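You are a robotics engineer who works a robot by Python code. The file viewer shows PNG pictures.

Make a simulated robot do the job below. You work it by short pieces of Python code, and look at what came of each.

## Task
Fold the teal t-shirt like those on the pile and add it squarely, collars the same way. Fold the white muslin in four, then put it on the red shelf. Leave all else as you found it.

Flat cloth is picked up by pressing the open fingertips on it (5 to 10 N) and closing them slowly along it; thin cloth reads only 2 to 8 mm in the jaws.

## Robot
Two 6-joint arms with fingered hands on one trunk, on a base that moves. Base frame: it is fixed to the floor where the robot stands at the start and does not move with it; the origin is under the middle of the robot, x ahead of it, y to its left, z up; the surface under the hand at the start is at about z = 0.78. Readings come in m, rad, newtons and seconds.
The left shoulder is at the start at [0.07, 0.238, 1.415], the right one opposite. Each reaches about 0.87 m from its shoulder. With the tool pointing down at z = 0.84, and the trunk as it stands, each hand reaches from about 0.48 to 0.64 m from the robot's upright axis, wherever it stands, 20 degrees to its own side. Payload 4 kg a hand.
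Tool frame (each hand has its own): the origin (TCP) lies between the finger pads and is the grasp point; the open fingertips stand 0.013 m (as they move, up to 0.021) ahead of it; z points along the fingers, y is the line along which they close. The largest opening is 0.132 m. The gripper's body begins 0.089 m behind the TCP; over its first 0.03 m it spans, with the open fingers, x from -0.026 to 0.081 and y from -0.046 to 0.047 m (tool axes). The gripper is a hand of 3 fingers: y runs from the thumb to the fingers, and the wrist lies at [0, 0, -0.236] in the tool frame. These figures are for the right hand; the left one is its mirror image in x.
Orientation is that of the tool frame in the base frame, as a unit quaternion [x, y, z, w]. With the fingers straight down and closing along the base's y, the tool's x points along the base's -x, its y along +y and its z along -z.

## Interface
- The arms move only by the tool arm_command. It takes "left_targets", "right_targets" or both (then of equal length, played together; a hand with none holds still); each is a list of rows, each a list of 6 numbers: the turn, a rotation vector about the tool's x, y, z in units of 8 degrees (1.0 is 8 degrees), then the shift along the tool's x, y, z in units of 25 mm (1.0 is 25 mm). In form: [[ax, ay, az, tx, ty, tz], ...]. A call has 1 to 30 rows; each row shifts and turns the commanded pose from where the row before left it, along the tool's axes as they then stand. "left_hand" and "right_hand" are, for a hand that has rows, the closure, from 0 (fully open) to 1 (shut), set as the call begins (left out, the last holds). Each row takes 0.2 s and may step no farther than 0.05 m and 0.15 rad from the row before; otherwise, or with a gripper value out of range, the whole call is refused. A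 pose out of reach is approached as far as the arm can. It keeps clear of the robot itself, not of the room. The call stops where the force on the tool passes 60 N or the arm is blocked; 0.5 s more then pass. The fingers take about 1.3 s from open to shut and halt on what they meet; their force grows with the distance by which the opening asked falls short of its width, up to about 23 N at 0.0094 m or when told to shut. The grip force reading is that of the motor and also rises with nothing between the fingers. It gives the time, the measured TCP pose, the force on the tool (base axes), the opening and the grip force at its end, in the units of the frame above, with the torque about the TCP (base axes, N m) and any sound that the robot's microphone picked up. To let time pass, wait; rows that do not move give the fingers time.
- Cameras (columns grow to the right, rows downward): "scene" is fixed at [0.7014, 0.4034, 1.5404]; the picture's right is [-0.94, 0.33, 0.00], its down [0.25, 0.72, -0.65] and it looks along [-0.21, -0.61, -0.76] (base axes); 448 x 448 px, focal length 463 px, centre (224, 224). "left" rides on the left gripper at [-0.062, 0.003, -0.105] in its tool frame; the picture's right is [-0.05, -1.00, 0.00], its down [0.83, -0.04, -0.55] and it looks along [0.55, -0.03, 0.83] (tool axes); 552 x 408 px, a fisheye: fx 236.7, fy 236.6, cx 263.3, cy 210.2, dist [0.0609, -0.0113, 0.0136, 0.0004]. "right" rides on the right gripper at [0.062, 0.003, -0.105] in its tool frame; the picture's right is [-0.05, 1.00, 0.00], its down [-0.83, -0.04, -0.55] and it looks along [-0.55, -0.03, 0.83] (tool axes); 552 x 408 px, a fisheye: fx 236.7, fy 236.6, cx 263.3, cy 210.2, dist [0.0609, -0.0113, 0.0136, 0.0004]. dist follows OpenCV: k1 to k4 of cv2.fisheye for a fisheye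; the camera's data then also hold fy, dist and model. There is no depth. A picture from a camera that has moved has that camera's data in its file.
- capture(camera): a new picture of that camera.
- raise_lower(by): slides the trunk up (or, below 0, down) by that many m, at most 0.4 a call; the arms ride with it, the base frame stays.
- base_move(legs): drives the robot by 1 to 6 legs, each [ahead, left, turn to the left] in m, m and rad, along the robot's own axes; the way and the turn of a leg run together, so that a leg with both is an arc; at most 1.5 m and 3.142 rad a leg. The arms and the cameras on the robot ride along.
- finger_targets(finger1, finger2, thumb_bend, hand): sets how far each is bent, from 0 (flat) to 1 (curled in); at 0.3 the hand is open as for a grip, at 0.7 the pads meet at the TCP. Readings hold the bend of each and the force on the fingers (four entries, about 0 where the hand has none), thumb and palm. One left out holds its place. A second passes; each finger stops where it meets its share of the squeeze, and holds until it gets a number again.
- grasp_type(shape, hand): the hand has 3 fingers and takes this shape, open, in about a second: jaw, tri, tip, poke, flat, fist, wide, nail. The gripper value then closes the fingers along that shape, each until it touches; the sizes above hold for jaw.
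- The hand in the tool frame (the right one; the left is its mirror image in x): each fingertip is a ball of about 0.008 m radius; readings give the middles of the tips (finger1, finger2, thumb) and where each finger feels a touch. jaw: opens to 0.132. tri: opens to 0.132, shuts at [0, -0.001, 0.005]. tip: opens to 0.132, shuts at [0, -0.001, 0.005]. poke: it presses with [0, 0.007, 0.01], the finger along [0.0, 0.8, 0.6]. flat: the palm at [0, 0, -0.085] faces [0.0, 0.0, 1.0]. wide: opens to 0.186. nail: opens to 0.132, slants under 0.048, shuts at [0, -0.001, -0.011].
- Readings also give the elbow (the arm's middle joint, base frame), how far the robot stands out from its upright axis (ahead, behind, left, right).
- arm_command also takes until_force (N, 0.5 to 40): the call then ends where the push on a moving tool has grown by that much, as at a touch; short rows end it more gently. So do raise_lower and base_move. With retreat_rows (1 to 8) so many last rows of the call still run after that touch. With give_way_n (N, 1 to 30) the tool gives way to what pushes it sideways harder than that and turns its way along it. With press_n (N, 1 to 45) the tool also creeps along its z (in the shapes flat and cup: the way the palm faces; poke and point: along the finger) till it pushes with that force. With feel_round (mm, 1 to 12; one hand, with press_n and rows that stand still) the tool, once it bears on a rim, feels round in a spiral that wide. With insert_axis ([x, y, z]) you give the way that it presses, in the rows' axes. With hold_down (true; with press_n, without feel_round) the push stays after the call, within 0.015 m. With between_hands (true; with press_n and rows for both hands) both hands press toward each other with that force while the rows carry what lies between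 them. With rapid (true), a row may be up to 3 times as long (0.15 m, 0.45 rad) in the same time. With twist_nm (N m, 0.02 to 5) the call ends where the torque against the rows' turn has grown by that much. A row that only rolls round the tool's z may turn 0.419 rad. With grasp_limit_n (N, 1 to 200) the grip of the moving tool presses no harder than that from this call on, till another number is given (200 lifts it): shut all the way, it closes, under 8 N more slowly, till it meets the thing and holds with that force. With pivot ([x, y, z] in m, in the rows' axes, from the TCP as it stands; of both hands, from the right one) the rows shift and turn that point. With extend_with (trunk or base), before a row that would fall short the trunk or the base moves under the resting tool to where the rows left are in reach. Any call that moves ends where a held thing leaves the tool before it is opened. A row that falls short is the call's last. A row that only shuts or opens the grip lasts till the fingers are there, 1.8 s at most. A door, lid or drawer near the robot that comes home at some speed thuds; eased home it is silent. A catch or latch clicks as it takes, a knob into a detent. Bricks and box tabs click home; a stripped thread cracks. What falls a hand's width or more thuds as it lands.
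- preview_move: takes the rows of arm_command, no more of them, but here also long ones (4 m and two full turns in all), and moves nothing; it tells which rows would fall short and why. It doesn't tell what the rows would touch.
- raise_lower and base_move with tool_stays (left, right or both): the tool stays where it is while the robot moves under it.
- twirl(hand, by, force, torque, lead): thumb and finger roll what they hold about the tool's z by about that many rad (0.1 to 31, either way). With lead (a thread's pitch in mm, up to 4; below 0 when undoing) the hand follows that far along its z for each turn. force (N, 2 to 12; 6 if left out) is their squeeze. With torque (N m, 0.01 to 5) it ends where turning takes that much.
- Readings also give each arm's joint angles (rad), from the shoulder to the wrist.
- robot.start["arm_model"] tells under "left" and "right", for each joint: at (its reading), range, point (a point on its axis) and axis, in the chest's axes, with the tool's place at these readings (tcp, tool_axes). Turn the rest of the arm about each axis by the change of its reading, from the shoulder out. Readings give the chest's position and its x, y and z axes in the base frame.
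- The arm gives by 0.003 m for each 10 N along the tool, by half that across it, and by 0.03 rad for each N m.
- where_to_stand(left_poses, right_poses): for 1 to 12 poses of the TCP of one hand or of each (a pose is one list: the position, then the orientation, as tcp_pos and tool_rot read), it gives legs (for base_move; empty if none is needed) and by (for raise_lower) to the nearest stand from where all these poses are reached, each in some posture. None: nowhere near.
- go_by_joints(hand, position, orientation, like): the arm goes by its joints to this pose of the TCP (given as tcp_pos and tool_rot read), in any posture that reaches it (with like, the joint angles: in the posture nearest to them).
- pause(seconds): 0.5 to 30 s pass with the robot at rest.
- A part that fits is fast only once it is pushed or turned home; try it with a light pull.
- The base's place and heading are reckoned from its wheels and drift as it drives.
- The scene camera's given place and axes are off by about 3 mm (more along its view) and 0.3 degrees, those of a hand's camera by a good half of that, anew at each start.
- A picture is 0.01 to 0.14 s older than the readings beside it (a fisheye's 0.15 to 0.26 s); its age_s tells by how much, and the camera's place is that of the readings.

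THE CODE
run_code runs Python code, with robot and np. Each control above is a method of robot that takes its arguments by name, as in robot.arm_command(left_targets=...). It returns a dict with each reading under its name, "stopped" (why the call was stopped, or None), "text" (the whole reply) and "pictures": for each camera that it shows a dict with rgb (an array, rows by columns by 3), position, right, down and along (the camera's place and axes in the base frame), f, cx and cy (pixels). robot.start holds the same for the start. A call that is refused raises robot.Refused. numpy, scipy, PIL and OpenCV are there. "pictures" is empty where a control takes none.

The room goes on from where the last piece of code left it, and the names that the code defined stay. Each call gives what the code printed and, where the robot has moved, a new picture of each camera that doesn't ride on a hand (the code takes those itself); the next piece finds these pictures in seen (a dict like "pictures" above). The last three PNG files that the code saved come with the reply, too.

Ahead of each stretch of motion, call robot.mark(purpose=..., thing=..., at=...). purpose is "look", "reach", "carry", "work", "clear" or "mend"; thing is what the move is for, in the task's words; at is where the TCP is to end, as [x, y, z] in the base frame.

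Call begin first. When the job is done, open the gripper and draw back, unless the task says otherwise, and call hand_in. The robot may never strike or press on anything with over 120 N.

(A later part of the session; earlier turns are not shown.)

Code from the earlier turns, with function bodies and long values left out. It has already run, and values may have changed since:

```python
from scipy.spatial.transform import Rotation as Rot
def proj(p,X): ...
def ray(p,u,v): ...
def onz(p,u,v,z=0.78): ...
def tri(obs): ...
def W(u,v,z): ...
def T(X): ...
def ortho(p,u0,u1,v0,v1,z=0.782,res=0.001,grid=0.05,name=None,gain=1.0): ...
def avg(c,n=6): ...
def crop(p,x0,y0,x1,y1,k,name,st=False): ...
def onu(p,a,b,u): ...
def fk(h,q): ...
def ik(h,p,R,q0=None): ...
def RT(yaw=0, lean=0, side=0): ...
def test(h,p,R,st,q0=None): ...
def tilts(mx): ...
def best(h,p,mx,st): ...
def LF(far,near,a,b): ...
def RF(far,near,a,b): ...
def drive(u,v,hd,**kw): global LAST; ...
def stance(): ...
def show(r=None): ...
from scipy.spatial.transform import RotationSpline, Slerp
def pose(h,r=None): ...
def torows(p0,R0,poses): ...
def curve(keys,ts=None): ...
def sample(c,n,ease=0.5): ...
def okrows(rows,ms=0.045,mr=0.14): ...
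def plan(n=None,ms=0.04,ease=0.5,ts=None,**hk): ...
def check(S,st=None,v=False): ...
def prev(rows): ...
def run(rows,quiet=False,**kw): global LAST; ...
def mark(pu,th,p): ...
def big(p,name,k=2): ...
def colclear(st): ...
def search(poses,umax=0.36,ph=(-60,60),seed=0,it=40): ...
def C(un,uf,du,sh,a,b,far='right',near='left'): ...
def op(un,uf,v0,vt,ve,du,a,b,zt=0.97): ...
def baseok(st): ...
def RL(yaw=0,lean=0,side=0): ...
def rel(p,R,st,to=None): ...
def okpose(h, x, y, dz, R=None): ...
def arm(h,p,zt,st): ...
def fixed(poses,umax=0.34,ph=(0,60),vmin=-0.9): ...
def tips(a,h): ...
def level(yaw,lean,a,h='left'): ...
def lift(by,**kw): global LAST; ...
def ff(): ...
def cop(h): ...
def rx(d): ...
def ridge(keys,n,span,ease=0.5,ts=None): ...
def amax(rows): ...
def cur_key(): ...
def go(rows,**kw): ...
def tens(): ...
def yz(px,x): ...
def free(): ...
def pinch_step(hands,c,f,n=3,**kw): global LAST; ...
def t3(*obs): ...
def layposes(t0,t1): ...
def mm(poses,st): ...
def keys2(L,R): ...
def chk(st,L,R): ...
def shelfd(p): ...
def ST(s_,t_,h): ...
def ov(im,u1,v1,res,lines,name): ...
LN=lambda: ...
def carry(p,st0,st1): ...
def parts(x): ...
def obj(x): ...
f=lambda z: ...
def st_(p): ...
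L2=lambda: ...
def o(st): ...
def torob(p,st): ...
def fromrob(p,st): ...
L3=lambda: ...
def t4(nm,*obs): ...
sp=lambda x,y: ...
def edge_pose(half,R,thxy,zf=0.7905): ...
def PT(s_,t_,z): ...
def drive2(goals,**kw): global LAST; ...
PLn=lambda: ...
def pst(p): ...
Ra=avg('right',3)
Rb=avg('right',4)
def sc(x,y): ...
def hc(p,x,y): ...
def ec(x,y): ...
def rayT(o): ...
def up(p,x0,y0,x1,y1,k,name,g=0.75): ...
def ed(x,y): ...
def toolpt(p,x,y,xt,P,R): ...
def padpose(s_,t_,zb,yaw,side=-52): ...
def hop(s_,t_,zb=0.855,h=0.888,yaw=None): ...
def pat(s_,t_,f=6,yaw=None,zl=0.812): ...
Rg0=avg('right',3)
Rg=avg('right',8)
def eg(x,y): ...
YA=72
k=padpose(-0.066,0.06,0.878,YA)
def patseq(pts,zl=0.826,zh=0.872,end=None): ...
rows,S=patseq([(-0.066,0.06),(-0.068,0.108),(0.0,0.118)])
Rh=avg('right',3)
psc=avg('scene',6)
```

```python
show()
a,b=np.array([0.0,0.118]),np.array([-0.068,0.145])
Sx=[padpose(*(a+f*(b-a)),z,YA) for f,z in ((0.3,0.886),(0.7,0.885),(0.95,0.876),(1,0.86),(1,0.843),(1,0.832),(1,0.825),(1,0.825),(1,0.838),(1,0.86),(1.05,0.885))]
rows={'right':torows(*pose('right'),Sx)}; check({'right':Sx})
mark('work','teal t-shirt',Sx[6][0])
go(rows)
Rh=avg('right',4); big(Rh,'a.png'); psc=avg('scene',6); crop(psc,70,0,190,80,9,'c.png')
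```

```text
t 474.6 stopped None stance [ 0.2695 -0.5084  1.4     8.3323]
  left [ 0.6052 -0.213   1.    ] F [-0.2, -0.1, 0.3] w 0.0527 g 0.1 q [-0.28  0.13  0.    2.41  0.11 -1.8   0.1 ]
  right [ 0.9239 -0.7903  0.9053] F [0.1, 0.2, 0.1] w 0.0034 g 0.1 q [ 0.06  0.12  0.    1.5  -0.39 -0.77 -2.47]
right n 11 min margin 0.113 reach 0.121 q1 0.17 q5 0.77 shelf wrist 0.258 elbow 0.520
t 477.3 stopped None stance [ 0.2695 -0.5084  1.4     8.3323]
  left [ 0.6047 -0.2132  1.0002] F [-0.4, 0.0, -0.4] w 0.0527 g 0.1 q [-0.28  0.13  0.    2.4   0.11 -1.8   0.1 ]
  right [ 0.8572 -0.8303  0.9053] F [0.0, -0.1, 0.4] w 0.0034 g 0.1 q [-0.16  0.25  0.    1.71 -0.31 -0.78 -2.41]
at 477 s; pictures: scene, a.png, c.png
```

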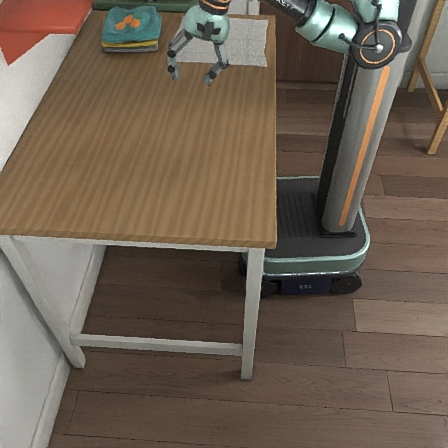

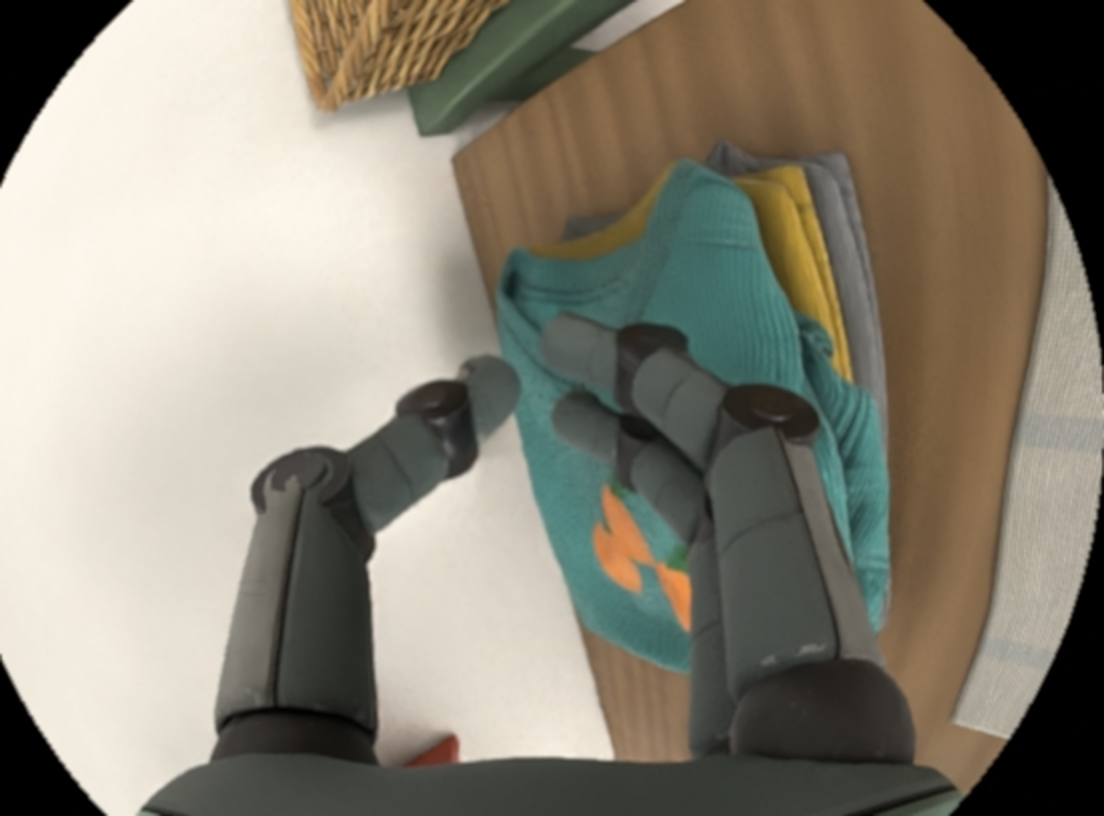

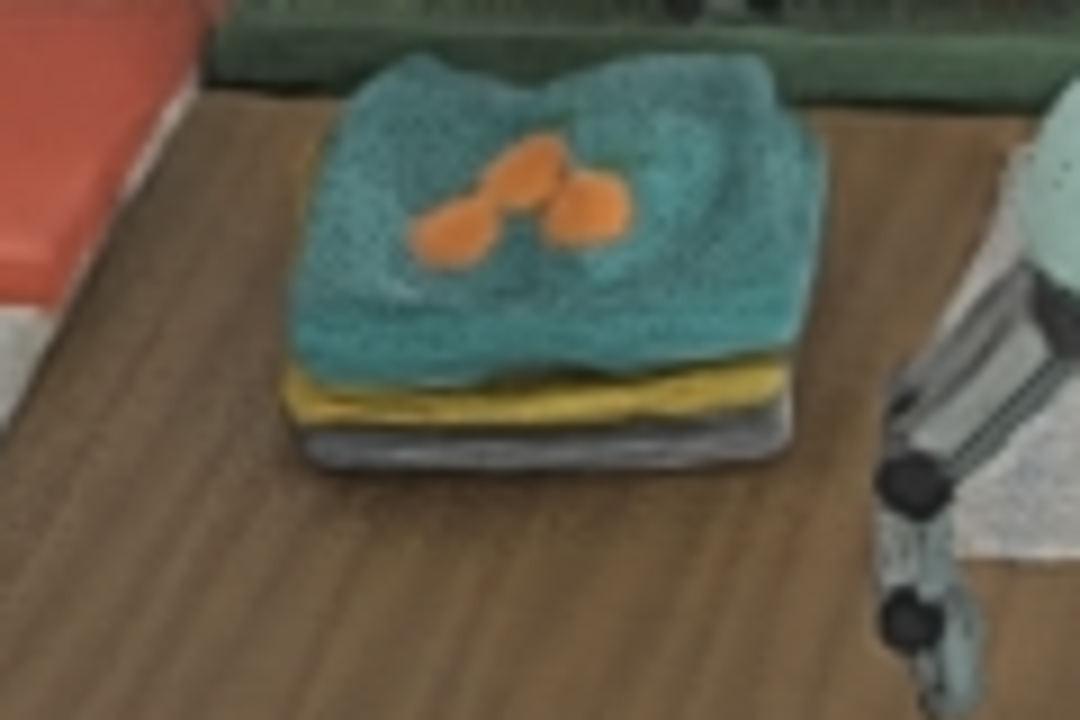

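```python
ortho(Rb,0.38,0.84,-1.0,-0.56,z=0.782,res=0.0005,name='a.png')
ortho(Ra,0.38,0.84,-1.0,-0.56,z=0.782,res=0.0005,name='b.png')
for nm,o in dict(NL_b=hc(Rb,143,5),FL_b=hc(Rb,738,82),FR_b=hc(Rb,585,531),NR_b=hc(Rb,193,465),NL_a=hc(Ra,179,446),FL_a=hc(Ra,419,170),NR_a=hc(Ra,431,620),FR_g=hc(Rg,341,238),FL_g=hc(Rg,897,304)).items():
    print(nm,T(onz(*o,z=0.782)))
```

```text
NL_b [ 0.4392 -0.627   0.782 ]
FL_b [ 0.7464 -0.6265  0.782 ]
FR_b [ 0.7503 -0.9278  0.782 ]
NR_b [ 0.4423 -0.9338  0.782 ]
NL_a [ 0.4434 -0.6283  0.782 ]
FL_a [ 0.7459 -0.6282  0.782 ]
NR_a [ 0.4465 -0.9317  0.782 ]
FR_g [ 0.7479 -0.9321  0.782 ]
FL_g [ 0.7425 -0.6262  0.782 ]
at 477 s; pictures: a.png, b.png
```

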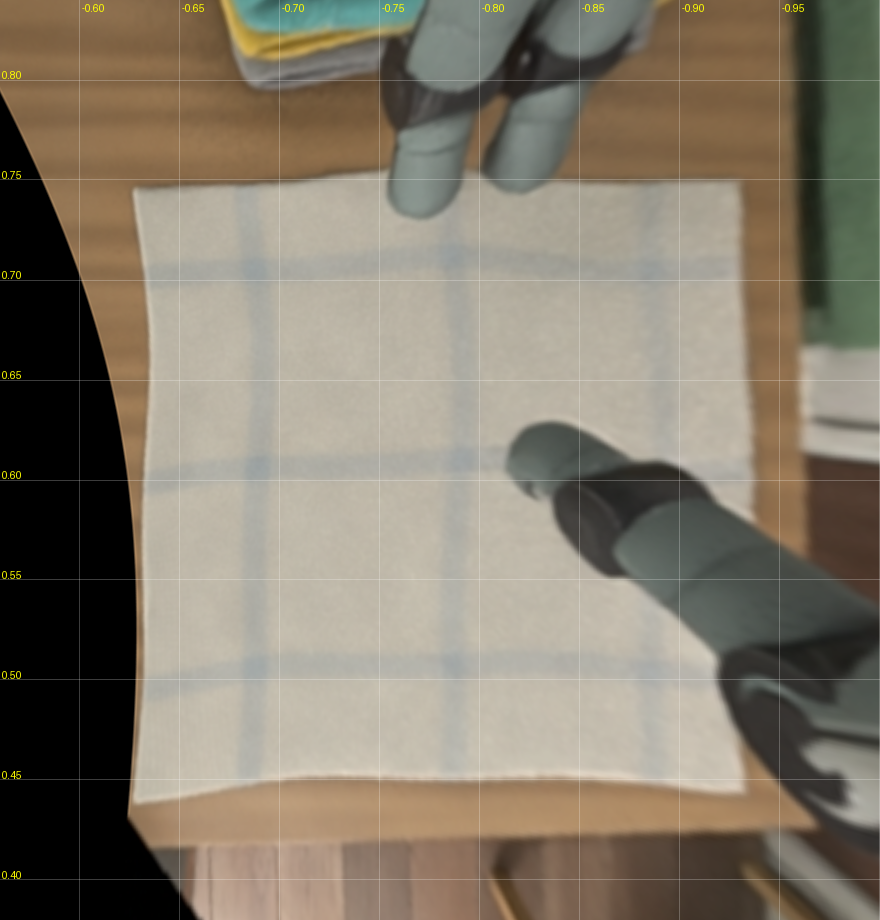

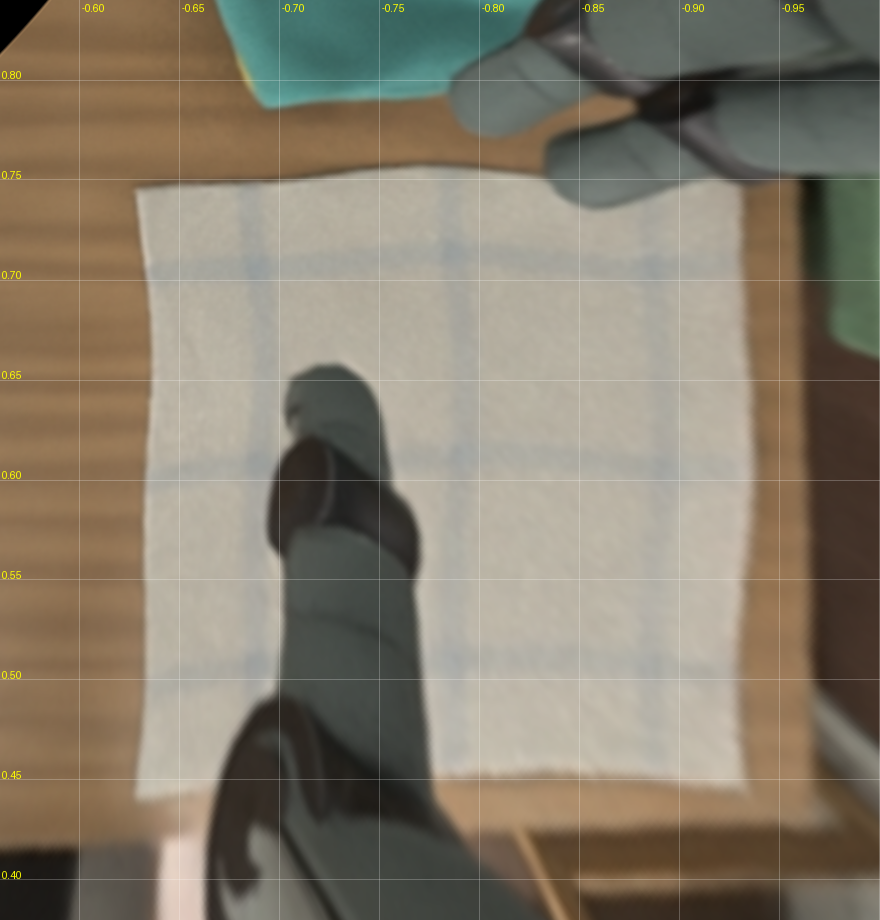

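```python
def f1poses(lp,lr,ins=0.018,side=0):
    vL,vR=-0.628-ins,-0.930+ins
    P=[]
    for u,z,l,sd in ((0.725,0.797,lp,0),(0.725,0.85,lp+2,0),(0.60,0.90,(lp+lr)/2+3,side/2),(0.455,0.805,lr,side),(0.45,0.86,lr,side)):
        P+= [('left',np.array([u,vL,z]),RL(-90,l,sd)),('right',np.array([u,vR,z]),RL(-90,-l,sd))]
    return P
for lp,lr,sd in ((4,15,0),(6,18,0),(8,18,0),(6,18,-15),(6,20,-25)):
    print(lp,lr,sd,end=' '); fixed(f1poses(lp,lr,side=sd),ph=(-10,10),vmin=-0.9)
```

```text
4 15 0 [ 0.1652 -0.7806  1.4241  0.0295] [-0.005 -0.005  0.027  0.027  0.001  0.001  0.006  0.006 -0.005 -0.005
  0.107 -0.005  0.28 ]
6 18 0 [ 0.1562 -0.7805  1.3982 -0.0021] [0.004 0.004 0.034 0.034 0.009 0.009 0.014 0.014 0.004 0.004 0.103 0.004
 0.289]
8 18 0 [ 0.1556 -0.7808  1.3983  0.055 ] [0.004 0.004 0.034 0.034 0.013 0.013 0.014 0.014 0.004 0.004 0.099 0.004
 0.289]
6 18 -15 [ 0.1519 -0.7794  1.3837 -0.1224] [0.009 0.008 0.038 0.037 0.014 0.014 0.019 0.02  0.008 0.008 0.103 0.008
 0.293]
6 20 -25 [ 0.1644 -0.7493  1.4157 -1.126 ] [-0.001 -0.001  0.02   0.03   0.002  0.023  0.013  0.042  0.    -0.001
  0.103 -0.001  0.278]
at 477 s; pictures: none, as the robot has not moved
```

```python
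ST1=np.array([0.152,-0.779,1.400,0.0])
kl=rel(np.array([0.60,-0.615,0.94]),RL(-90,10,0),ST1); kr=rel(np.array([0.60,-0.943,0.94]),RL(-90,-10,0),ST1)
print(kl[0],kr[0],pose('left'))
pl_,Rl_=pose('left')
def mid(a,b,f): return (a[0]+f*(b[0]-a[0]),Slerp([0,1],Rot.from_matrix([a[1],b[1]]))(f).as_matrix())
rows,S=plan(ts=[0,0.22,0.5,1],right=[((0.80,-0.83,0.935),RL(52,8,-30)),((0.73,-0.79,0.925),RL(5,15,-3)),kr],left=[mid((pl_,Rl_),kl,0.22),mid((pl_,Rl_),kl,0.5),kl]); check(S); print(len(rows['right'])); prev(rows)
for i,(p,R) in enumerate(S['right']): print(i,p,np.round(np.degrees(np.arctan2(-R[1,0],-R[0,0]))))
```

```text
[ 0.689  -0.2812  0.94  ] [ 0.7365 -0.6058  0.94  ] (array([ 0.6047, -0.2132,  1.0002]), array([[-0.1392,  0.9413,  0.3074],
       [ 0.9903,  0.1328,  0.0418],
       [-0.0015,  0.3103, -0.9506]]))
right n 30 min margin 0.017 reach 0.176 q1 -0.11 q5 1.93 shelf wrist 0.203 elbow 0.458
left n 30 min margin 0.014 reach 0.194 q1 -0.12 q5 1.93 shelf wrist 0.220 elbow 0.487
30
every row is in reach
left fingertips at the last pose, as now bent (base frame): [[0.554, -0.549, 0.937], [0.56, -0.526, 0.933], [0.49, -0.52, 0.936]]
right fingertips at the last pose, as now bent (base frame): [[0.456, -0.836, 0.938], [0.45, -0.859, 0.933], [0.432, -0.842, 0.937]]
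0 [ 0.8524 -0.8303  0.9091] 71.0
1 [ 0.8469 -0.8303  0.9133] 69.0
2 [ 0.8408 -0.8303  0.9178] 67.0
3 [ 0.834  -0.8302  0.9225] 65.0
4 [ 0.8266 -0.8302  0.9269] 62.0
5 [ 0.8185 -0.8302  0.9308] 60.0
6 [ 0.81   -0.8301  0.9337] 56.0
7 [ 0.801 -0.83   0.935] 52.0
8 [ 0.7907 -0.8291  0.9346] 48.0
9 [ 0.7785 -0.8261  0.9334] 42.0
10 [ 0.7652 -0.8212  0.9315] 36.0
11 [ 0.7522 -0.8147  0.9293] 29.0
12 [ 0.7409 -0.807   0.9272] 21.0
13 [ 0.733  -0.7986  0.9256] 13.0
14 [ 0.73  -0.79   0.925] 5.0
15 [ 0.73   -0.7808  0.9251] -3.0
16 [ 0.73   -0.7703  0.9253] -11.0
17 [ 0.7301 -0.7587  0.9257] -18.0
18 [ 0.7302 -0.7461  0.9262] -25.0
19 [ 0.7305 -0.7327  0.927 ] -32.0
20 [ 0.7308 -0.7187  0.9279] -39.0
21 [ 0.7312 -0.7045  0.929 ] -45.0
22 [ 0.7317 -0.6902  0.9302] -51.0
23 [ 0.7323 -0.6761  0.9316] -56.0
24 [ 0.7329 -0.6623  0.933 ] -61.0
25 [ 0.7336 -0.6491  0.9344] -66.0
26 [ 0.7344 -0.6368  0.9359] -71.0
27 [ 0.7351 -0.6253  0.9374] -75.0
28 [ 0.7358 -0.6149  0.9387] -79.0
29 [ 0.7365 -0.6058  0.94  ] -82.0
at 477 s; pictures: scene
```

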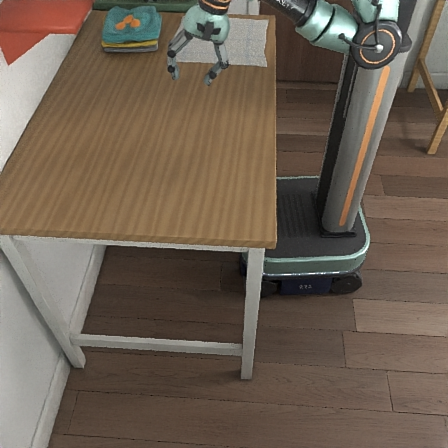

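```python
mark('reach','white muslin',kr[0])
go({h:r[:14] for h,r in rows.items()},right_hand=0.69,left_hand=0.69,quiet=True)
Ri=avg('right',6)
go({h:r[14:] for h,r in rows.items()})
Rj=avg('right',6)
big(Ri,'a.png'); big(Rj,'b.png'); psc=avg('scene',6); crop(psc,70,0,190,80,9,'c.png')
```

```text
t 484.3 stopped None stance [ 0.2694 -0.5085  1.4001  8.3323]
  left [ 0.6886 -0.2806  0.9397] F [0.0, 0.1, -0.3] w 0.0394 g 0.0 q [ 0.11 -0.09  0.    1.83  0.09 -1.94  0.05]
  right [ 0.7381 -0.6052  0.9413] F [2.5, -1.8, -0.2] w 0.0397 g 0.0 q [ 0.12 -0.15  0.    1.82  0.03 -1.93  0.02]
at 484 s; pictures: scene, a.png, b.png, c.png
```

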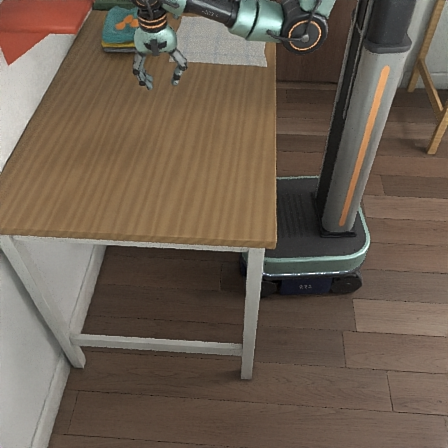

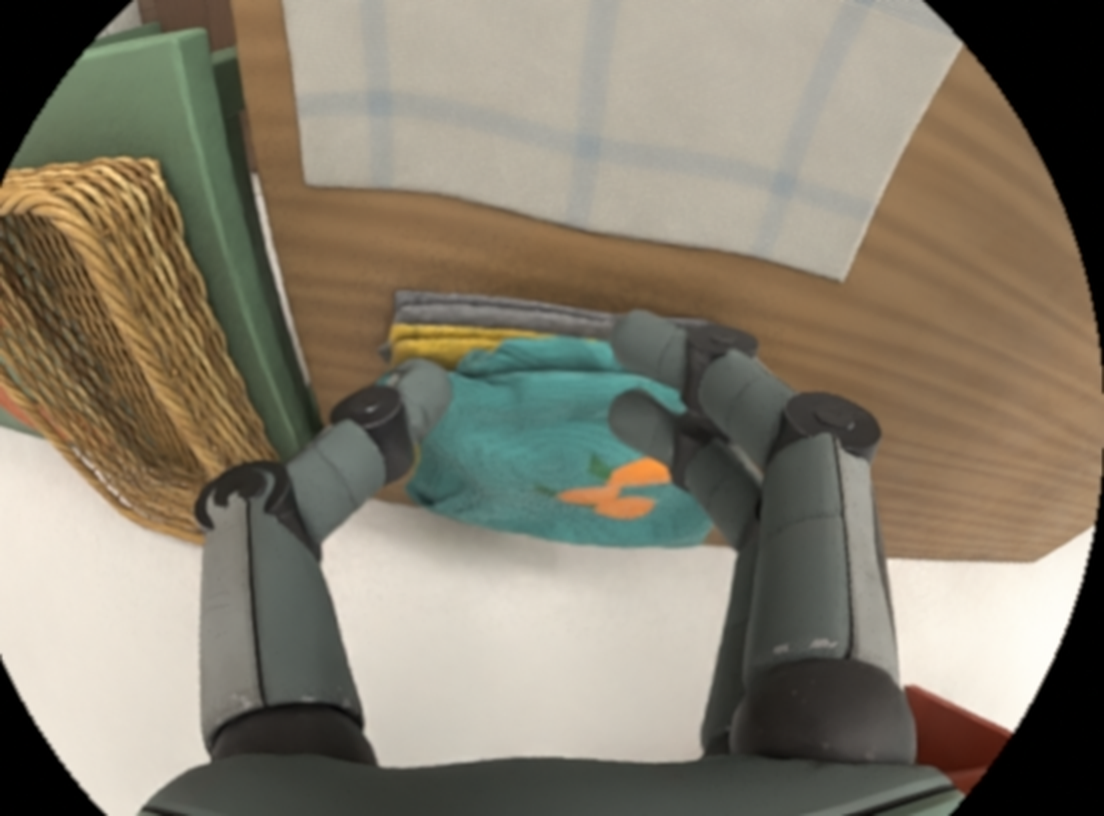

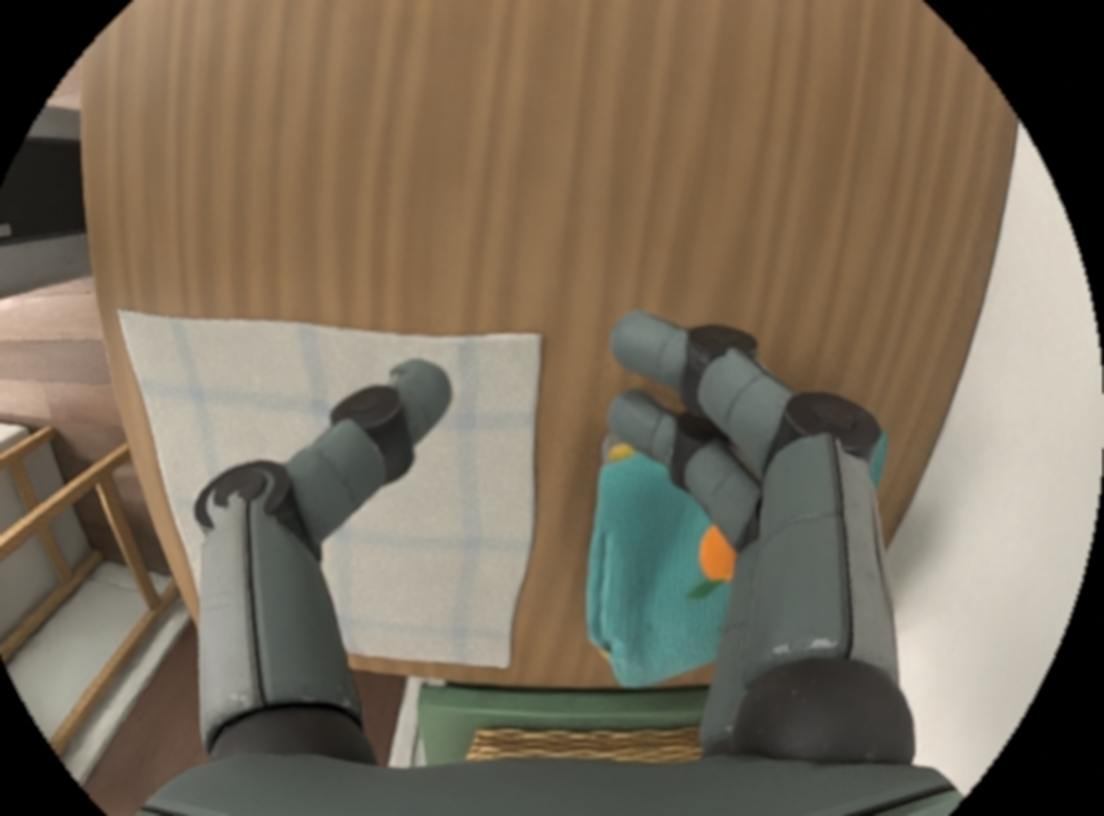

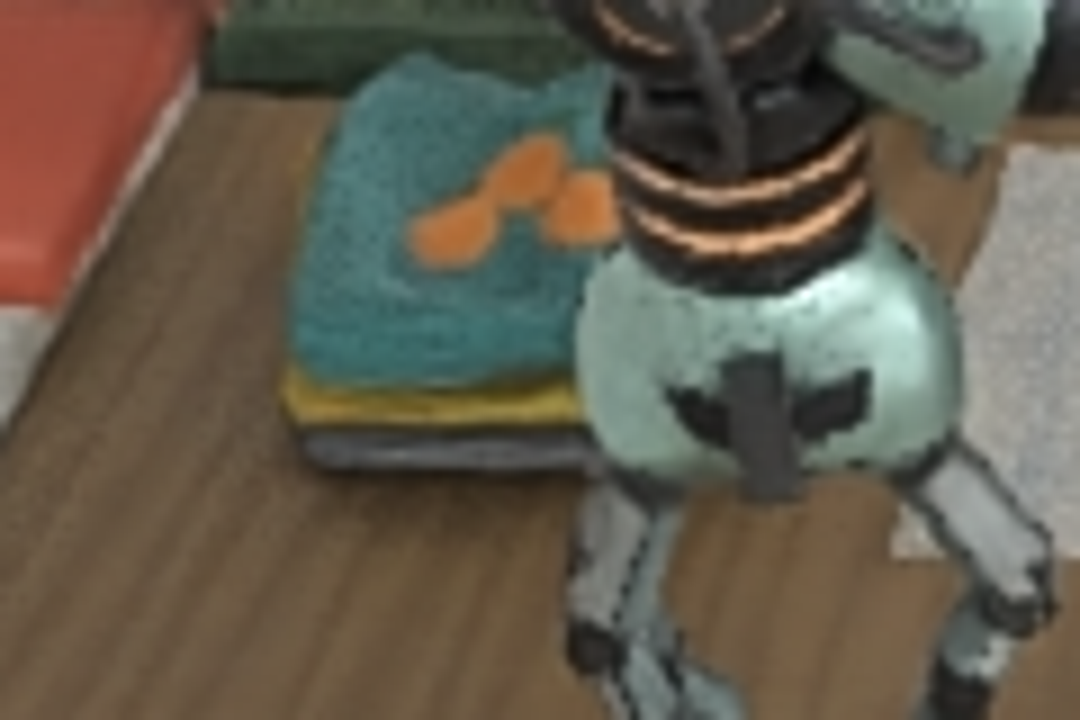

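```python
mark('reach','white muslin',(0.60,-0.943,0.94))
drive2([(0.155,-0.63,1.5),(0.150,-0.785,0)])
Lk=avg('left',5); Rk=avg('right',5)
ortho(Lk,0.38,0.84,-1.0,-0.56,z=0.782,res=0.0005,name='a.png')
ortho(Rk,0.38,0.84,-1.0,-0.56,z=0.782,res=0.0005,name='b.png')
```

```text
t 487.2 stopped None stance [ 0.1518 -0.7832  1.4001 -0.0329]
  left [ 0.5975 -0.612   0.9402] F [-0.5, -0.1, -0.4] w 0.0394 g 0.1 q [ 0.11 -0.09  0.    1.83  0.1  -1.94  0.05]
  right [ 0.5995 -0.9404  0.9407] F [2.4, -2.0, 0.5] w 0.0397 g 0.1 q [ 0.12 -0.14  0.    1.82  0.04 -1.94  0.03]
at 487 s; pictures: scene, a.png, b.png
```

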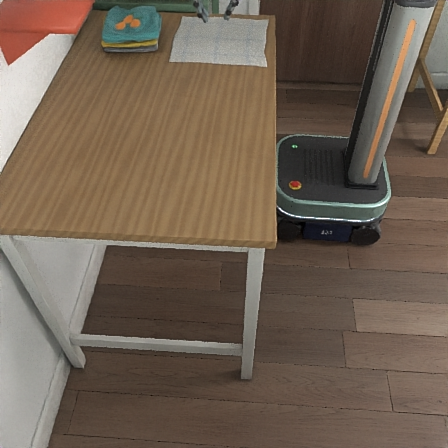

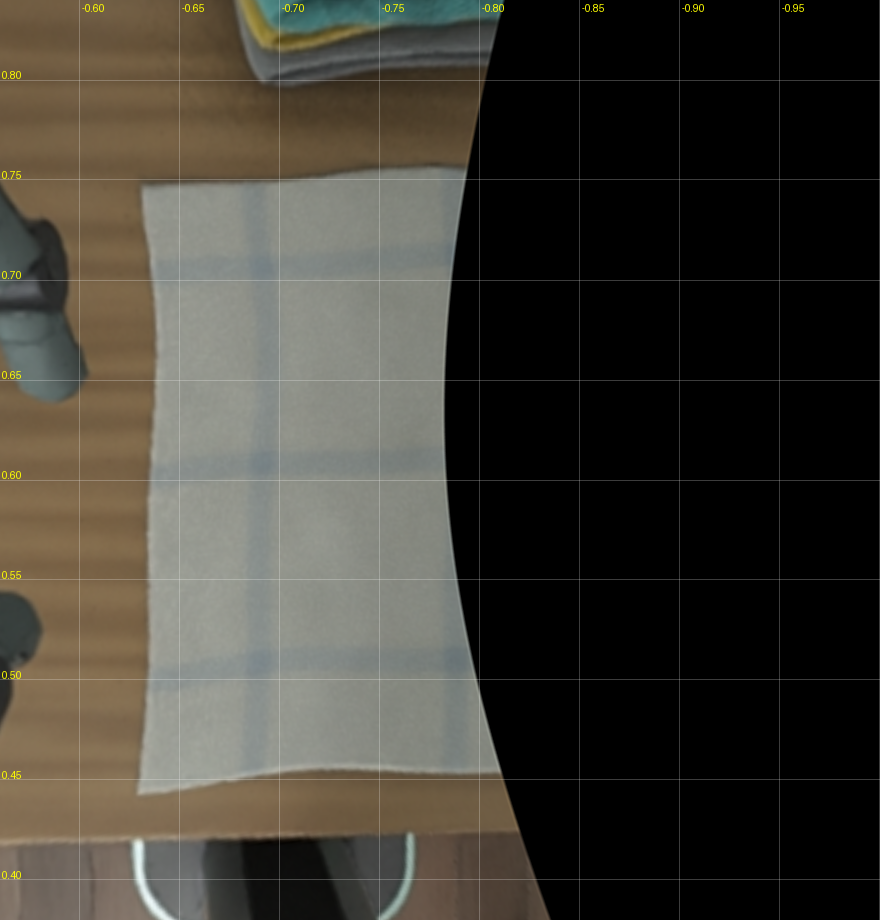

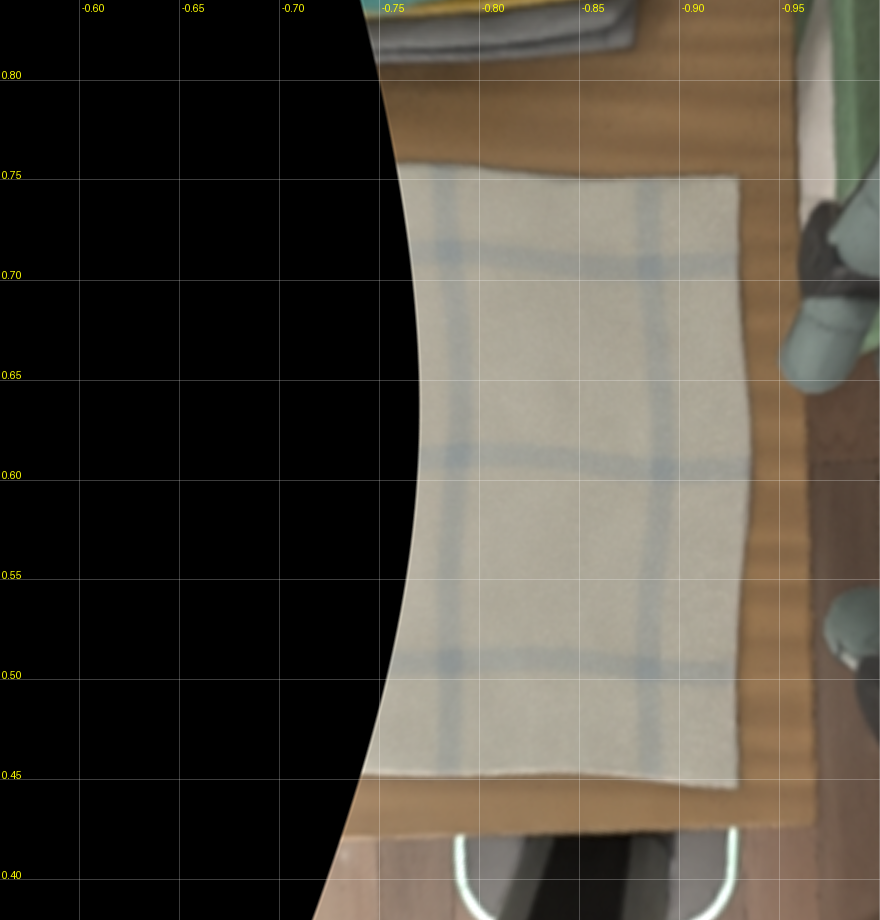

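```python
vL,vR=-0.649,-0.912
foldL=[[0.722,vL,0.835,7,1],[0.68,vL,0.88,9,0],[0.60,vL,0.90,14,-4],[0.52,vL,0.873,18,-8],[0.472,vL+0.001,0.83,19,-10],[0.460,vL+0.001,0.803,19,-10]]
foldR=[[k[0]+0.004,vR,k[2],-k[3],k[4]] for k in foldL]
K=keys2(foldL,foldR)
for h in K: print(h,[round(arm(h,np.array(p),R[:,2],stance())['m'],3) for p,R in K[h]])
rows,S=plan(ms=0.03,**keys2([[0.70,-0.642,0.865,7,1],[0.726,vL,0.815,6,1],[0.726,vL,0.799,6,1]],[[0.704,-0.918,0.865,-7,1],[0.730,vR,0.815,-6,1],[0.730,vR,0.799,-6,1]])); check(S); prev(rows)
```

```text
left [np.float64(0.027), np.float64(0.007), np.float64(0.01), np.float64(0.017), np.float64(0.023), np.float64(0.026)]
right [np.float64(0.023), np.float64(0.005), np.float64(0.007), np.float64(0.015), np.float64(0.02), np.float64(0.023)]
left n 9 min margin 0.003 reach 0.011 q1 -0.14 q5 1.90 shelf wrist 0.176 elbow 0.447
right n 9 min margin -0.001 reach 0.007 q1 -0.15 q5 1.89 shelf wrist 0.434 elbow 0.626
every row is in reach
left fingertips at the last pose, as now bent (base frame): [[0.437, -0.903, 0.795], [0.445, -0.881, 0.792], [0.388, -0.869, 0.794]]
right fingertips at the last pose, as now bent (base frame): [[0.347, -1.123, 0.796], [0.338, -1.145, 0.793], [0.289, -1.112, 0.795]]
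at 487 s; pictures: scene
```

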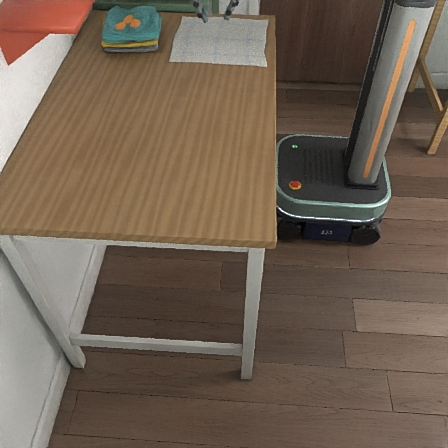

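```python
st=stance().copy(); st[2]=1.378
for h in K: print(h,[round(float(arm(h,np.array(p),R[:,2],st)['m']),3) for p,R in K[h]])
mark('reach','white muslin',(0.730,vR,0.799))
lift(-0.022)
rows,S=plan(ms=0.03,**keys2([[0.70,-0.640,0.86,8,1],[0.726,vL,0.815,6,1],[0.726,vL,0.799,6,1]],[[0.704,-0.922,0.86,-8,1],[0.730,vR,0.815,-6,1],[0.730,vR,0.799,-6,1]])); check(S)
go(rows); ff()
Lk=avg('left',3); Rk=avg('right',3); big(Lk,'a.png'); big(Rk,'b.png')
```

```text
left [0.034, 0.004, 0.006, 0.014, 0.019, 0.022]
right [0.035, 0.002, 0.004, 0.012, 0.016, 0.019]
t 488.2 stopped None stance [ 0.1518 -0.7832  1.3781  0.0817]
  left [ 0.5973 -0.6104  0.9184] F [-0.3, 0.0, -0.1] w 0.0394 g 0.1 q [ 0.11 -0.09  0.    1.83  0.09 -1.94  0.05]
  right [ 0.5992 -0.9388  0.9199] F [2.5, -2.2, 0.2] w 0.0397 g 0.1 q [ 0.12 -0.14  0.    1.82  0.04 -1.94  0.03]
left n 8 min margin 0.016 reach 0.024 q1 -0.15 q5 1.91 shelf wrist 0.176 elbow 0.454
right n 8 min margin 0.011 reach 0.020 q1 -0.15 q5 1.90 shelf wrist 0.434 elbow 0.630
t 490.3 stopped None stance [ 0.1518 -0.7832  1.3781  0.0817]
  left [ 0.7263 -0.6494  0.7983] F [0.0, -0.2, -0.2] w 0.0397 g 0.1 q [ 0.55 -0.14  0.    0.82 -0.01 -1.35  0.08]
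  right [ 0.7308 -0.9116  0.7982] F [2.4, -1.6, 0.2] w 0.0397 g 0.1 q [ 0.59 -0.15  0.    0.76 -0.02 -1.33  0.08]
  left fingers [0.0, 0.0, 0.1, 0.0, 0.0, 0.0] tips [[-0.0121, 0.0295, 0.0056], [0.0114, 0.0282, 0.0071], [-0.001, -0.0284, 0.0042]] tipz [0.7945 0.7904 0.7938]
  right fingers [0.1, 0.1, 0.0, 0.0, 0.0, 0.0] tips [[0.0122, 0.0284, 0.0049], [-0.0118, 0.0281, 0.0053], [0.0, -0.0303, 0.0035]] tipz [0.795  0.792  0.7944]
at 490 s; pictures: scene, a.png, b.png
```

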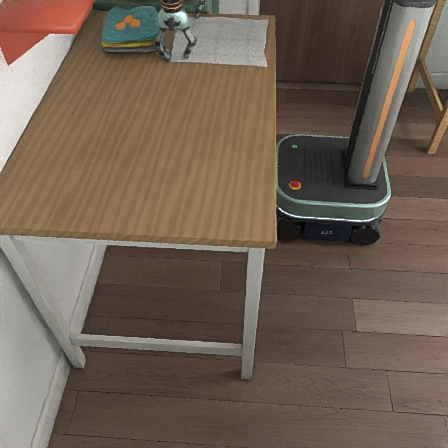

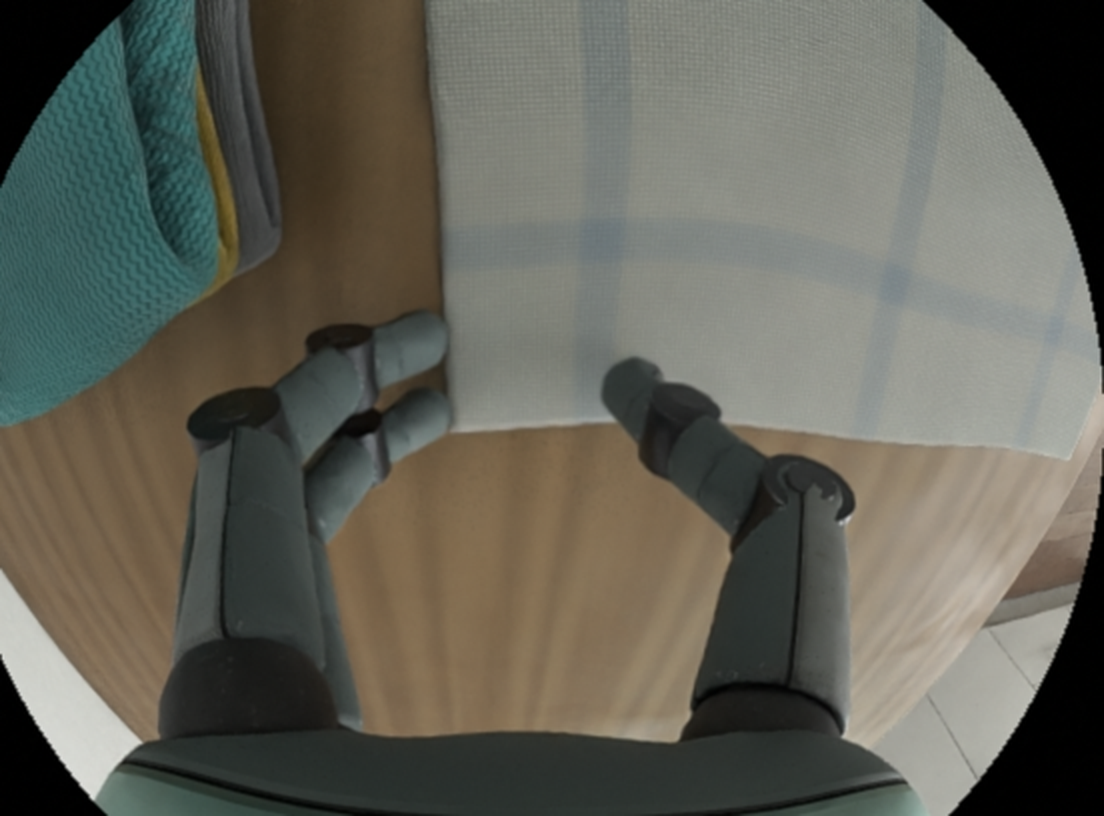

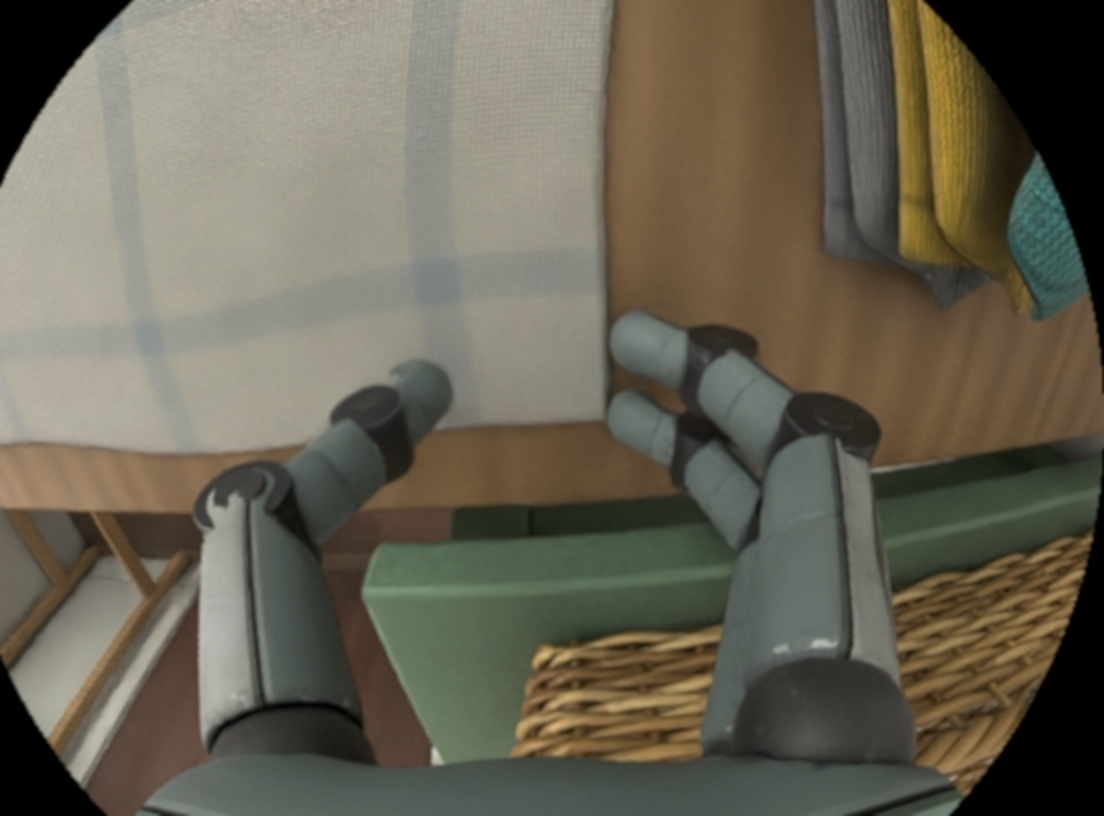

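```python
mark('work','white muslin',(0.730,vR,0.793))
rows,S=plan(n=1,**keys2([[0.726,vL,0.796,6,3]],[[0.730,vR,0.796,-6,3]])); go(rows,quiet=True)
pinch_step(['left','right'],0.69,5,n=3)
```

```text
t 491.7 stopped None stance [ 0.1518 -0.7832  1.3782  0.0817]
  left [ 0.7264 -0.6485  0.7968] F [-0.5, 0.7, 4.4] w 0.0403 g 0.0 q [ 0.52 -0.15  0.    0.87 -0.04 -1.33  0.08]
  right [ 0.73   -0.9122  0.7966] F [1.8, -1.8, 5.1] w 0.0403 g 0.1 q [ 0.55 -0.15  0.    0.82 -0.03 -1.31  0.08]
  left fingers [0.0, 0.0, 0.0, 0.0, 4.4, 0.0] tips [[-0.0121, 0.0295, 0.0056], [0.0114, 0.0282, 0.0071], [-0.001, -0.0284, 0.0042]] tipz [0.7941 0.7902 0.7911]
  right fingers [0.1, 0.0, 0.0, 0.0, 0.7, 0.0] tips [[0.0122, 0.0284, 0.0049], [-0.0118, 0.0281, 0.0053], [0.0001, -0.029, 0.0035]] tipz [0.7945 0.7916 0.7916]
at 492 s; pictures: scene
```

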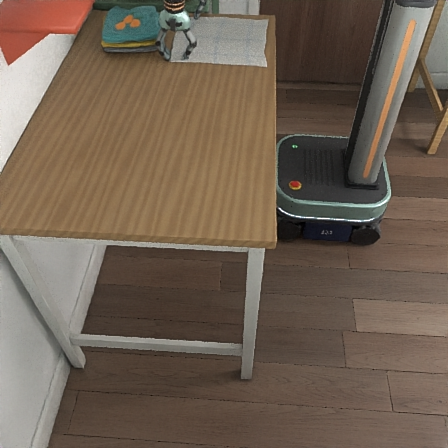

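```python
LAST=robot.arm_command(left_targets=[[1.0/8,0,0,0,0,0]]*2+[[0]*6]*2,right_targets=[[1.3/8,0,0,0,0,0]]*2+[[0]*6]*2,press_n=5.5); show(); ff()
pinch_step(['left','right'],0.82,5.5,n=4)
Lk=avg('left',3); Rk=avg('right',3); big(Lk,'a.png'); big(Rk,'b.png')
```

```text
t 493.0 stopped None stance [ 0.1518 -0.7832  1.3782  0.0817]
  left [ 0.7272 -0.6486  0.7956] F [0.0, 0.6, 5.5] w 0.0415 g 0.1 q [ 0.56 -0.14  0.    0.8  -0.03 -1.33  0.08]
  right [ 0.7306 -0.912   0.7954] F [2.6, -2.4, 3.2] w 0.0412 g 0.0 q [ 0.59 -0.15  0.    0.75 -0.03 -1.31  0.09]
  left fingers [0.0, 1.1, 0.1, 0.0, 4.4, 0.0] tips [[-0.0121, 0.0295, 0.0056], [0.0119, 0.0278, 0.0047], [-0.0001, -0.0302, 0.0038]] tipz [0.7918 0.7904 0.7912]
  right fingers [0.1, 1.0, 0.1, 0.0, 0.0, 0.0] tips [[0.0122, 0.0284, 0.0049], [-0.0118, 0.0281, 0.0053], [-0.0005, -0.0293, 0.0035]] tipz [0.7923 0.7895 0.7913]
t 494.8 stopped stopped in row 1 (left hand): the held thing left the tool; the commanded pose is now the measured one stance [ 0.1518 -0.7832  1.3782  0.0817]
  left [ 0.7274 -0.6493  0.7958] F [-0.8, 0.3, 5.9] w 0.0229 g 0.0 q [ 0.56 -0.14  0.    0.8  -0.03 -1.33  0.08]
  right [ 0.7299 -0.9121  0.7939] F [2.7, -2.5, 2.0] w 0.0161 g 5.8 q [ 0.59 -0.15  0.    0.74 -0.03 -1.31  0.09]
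  left fingers [0.0, 3.5, 0.0, 0.0, 0.7, 0.0] tips [[-0.0124, 0.0177, 0.0053], [0.0121, 0.018, 0.0054], [-0.0007, -0.0213, 0.0035]] tipz [0.7922 0.7896 0.7919]
  right fingers [0.0, 1.5, 0.1, 0.0, 0.0, 0.0] tips [[0.0126, 0.0112, 0.0038], [-0.0122, 0.013, 0.0034], [0.0003, -0.0133, 0.0015]] tipz [0.7916 0.7896 0.7922]
at 495 s; pictures: scene, a.png, b.png
```

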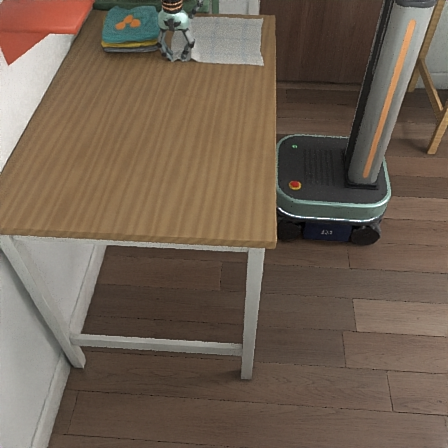

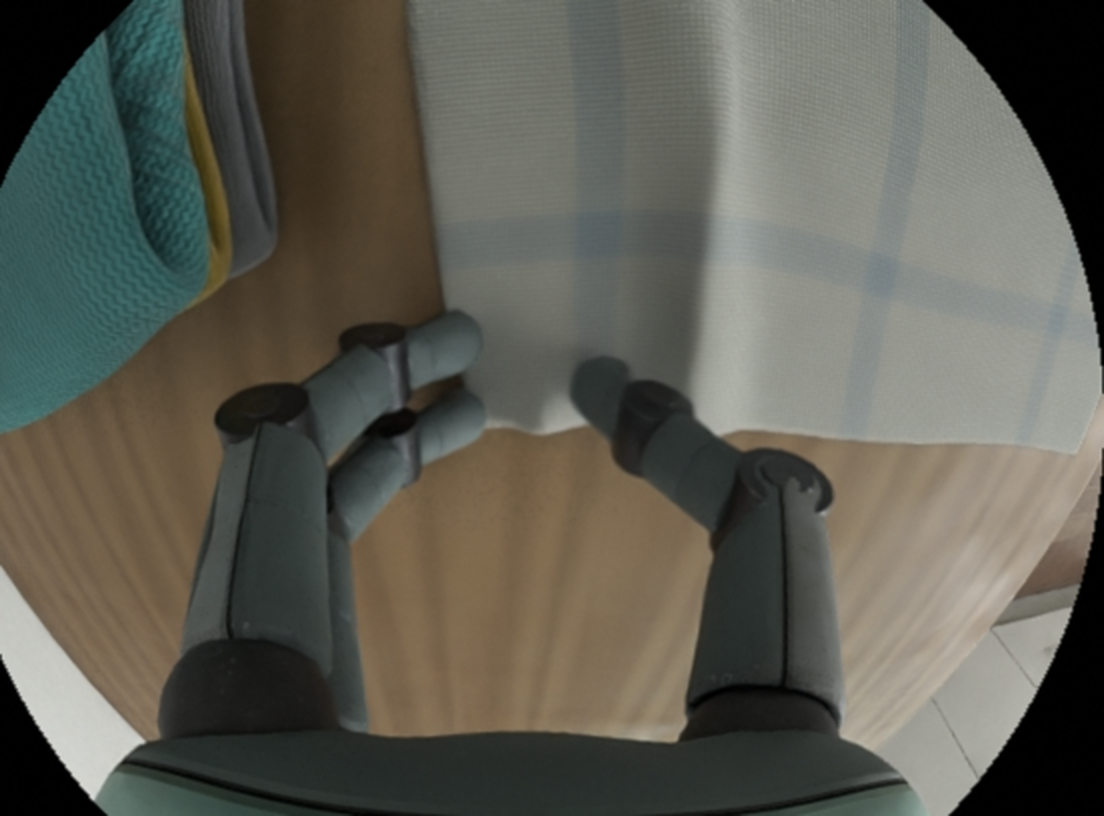

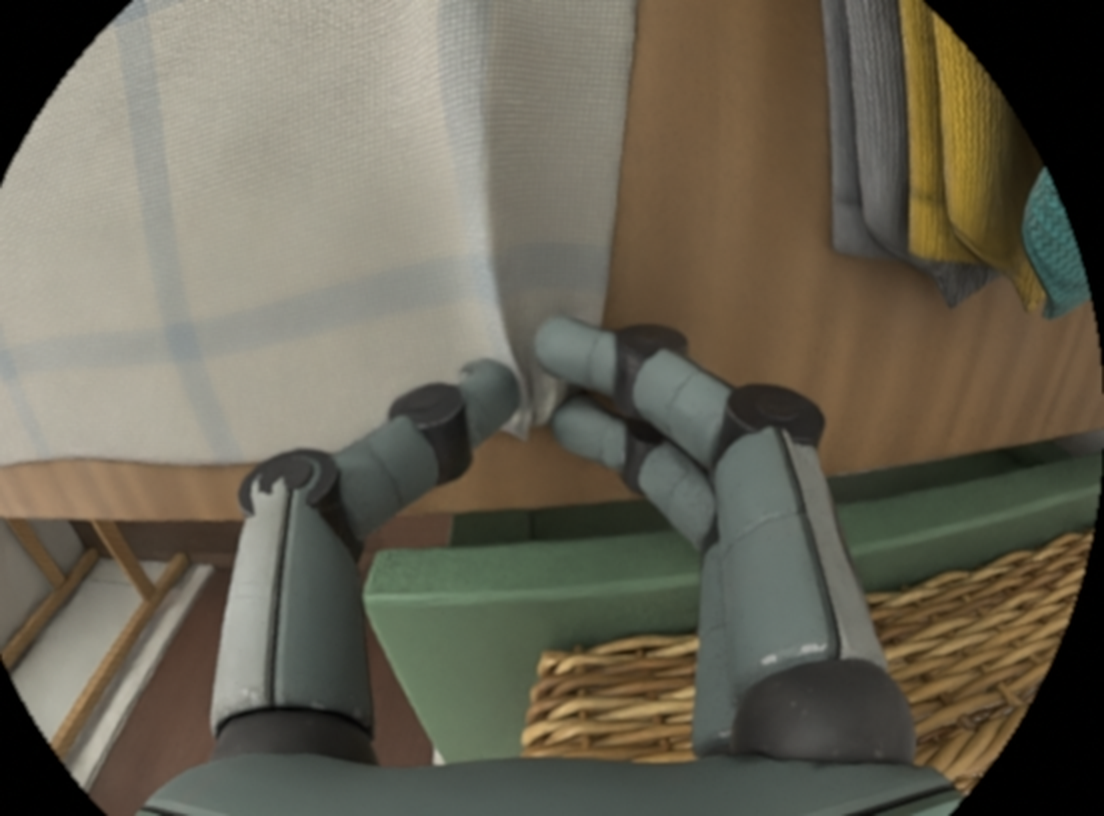

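```python
LAST=robot.arm_command(left_targets=[[-0.8/8,0,0,0,0,0]]*2+[[0]*6]*3,left_hand=0.92,press_n=6); show(); ff()
Lk=avg('left',3); big(Lk,'a.png'); crop(Lk,200,130,360,250,6,'b.png',True)
```

```text
t 496.6 stopped None stance [ 0.1518 -0.7832  1.3782  0.0817]
  left [ 0.7277 -0.6489  0.7936] F [0.3, 1.1, 5.4] w 0.0071 g 2.0 q [ 0.54 -0.15  0.    0.83 -0.04 -1.31  0.08]
  right [ 0.73   -0.9122  0.7947] F [2.4, -2.0, 3.9] w 0.013 g 0.2 q [ 0.59 -0.15  0.    0.74 -0.03 -1.31  0.09]
  left fingers [0.0, 1.4, 0.0, 0.1, 0.9, 0.0] tips [[-0.0118, 0.0083, 0.0046], [0.0125, 0.0051, 0.0027], [0.0002, -0.0084, 0.0023]] tipz [0.7905 0.79   0.7909]
  right fingers [0.1, 1.1, 0.0, 0.0, 1.3, 0.1] tips [[0.0126, 0.0112, 0.0038], [-0.012, 0.0142, 0.0035], [0.0, -0.0144, 0.0028]] tipz [0.7924 0.7903 0.7916]
at 497 s; pictures: scene, a.png, b.png
```

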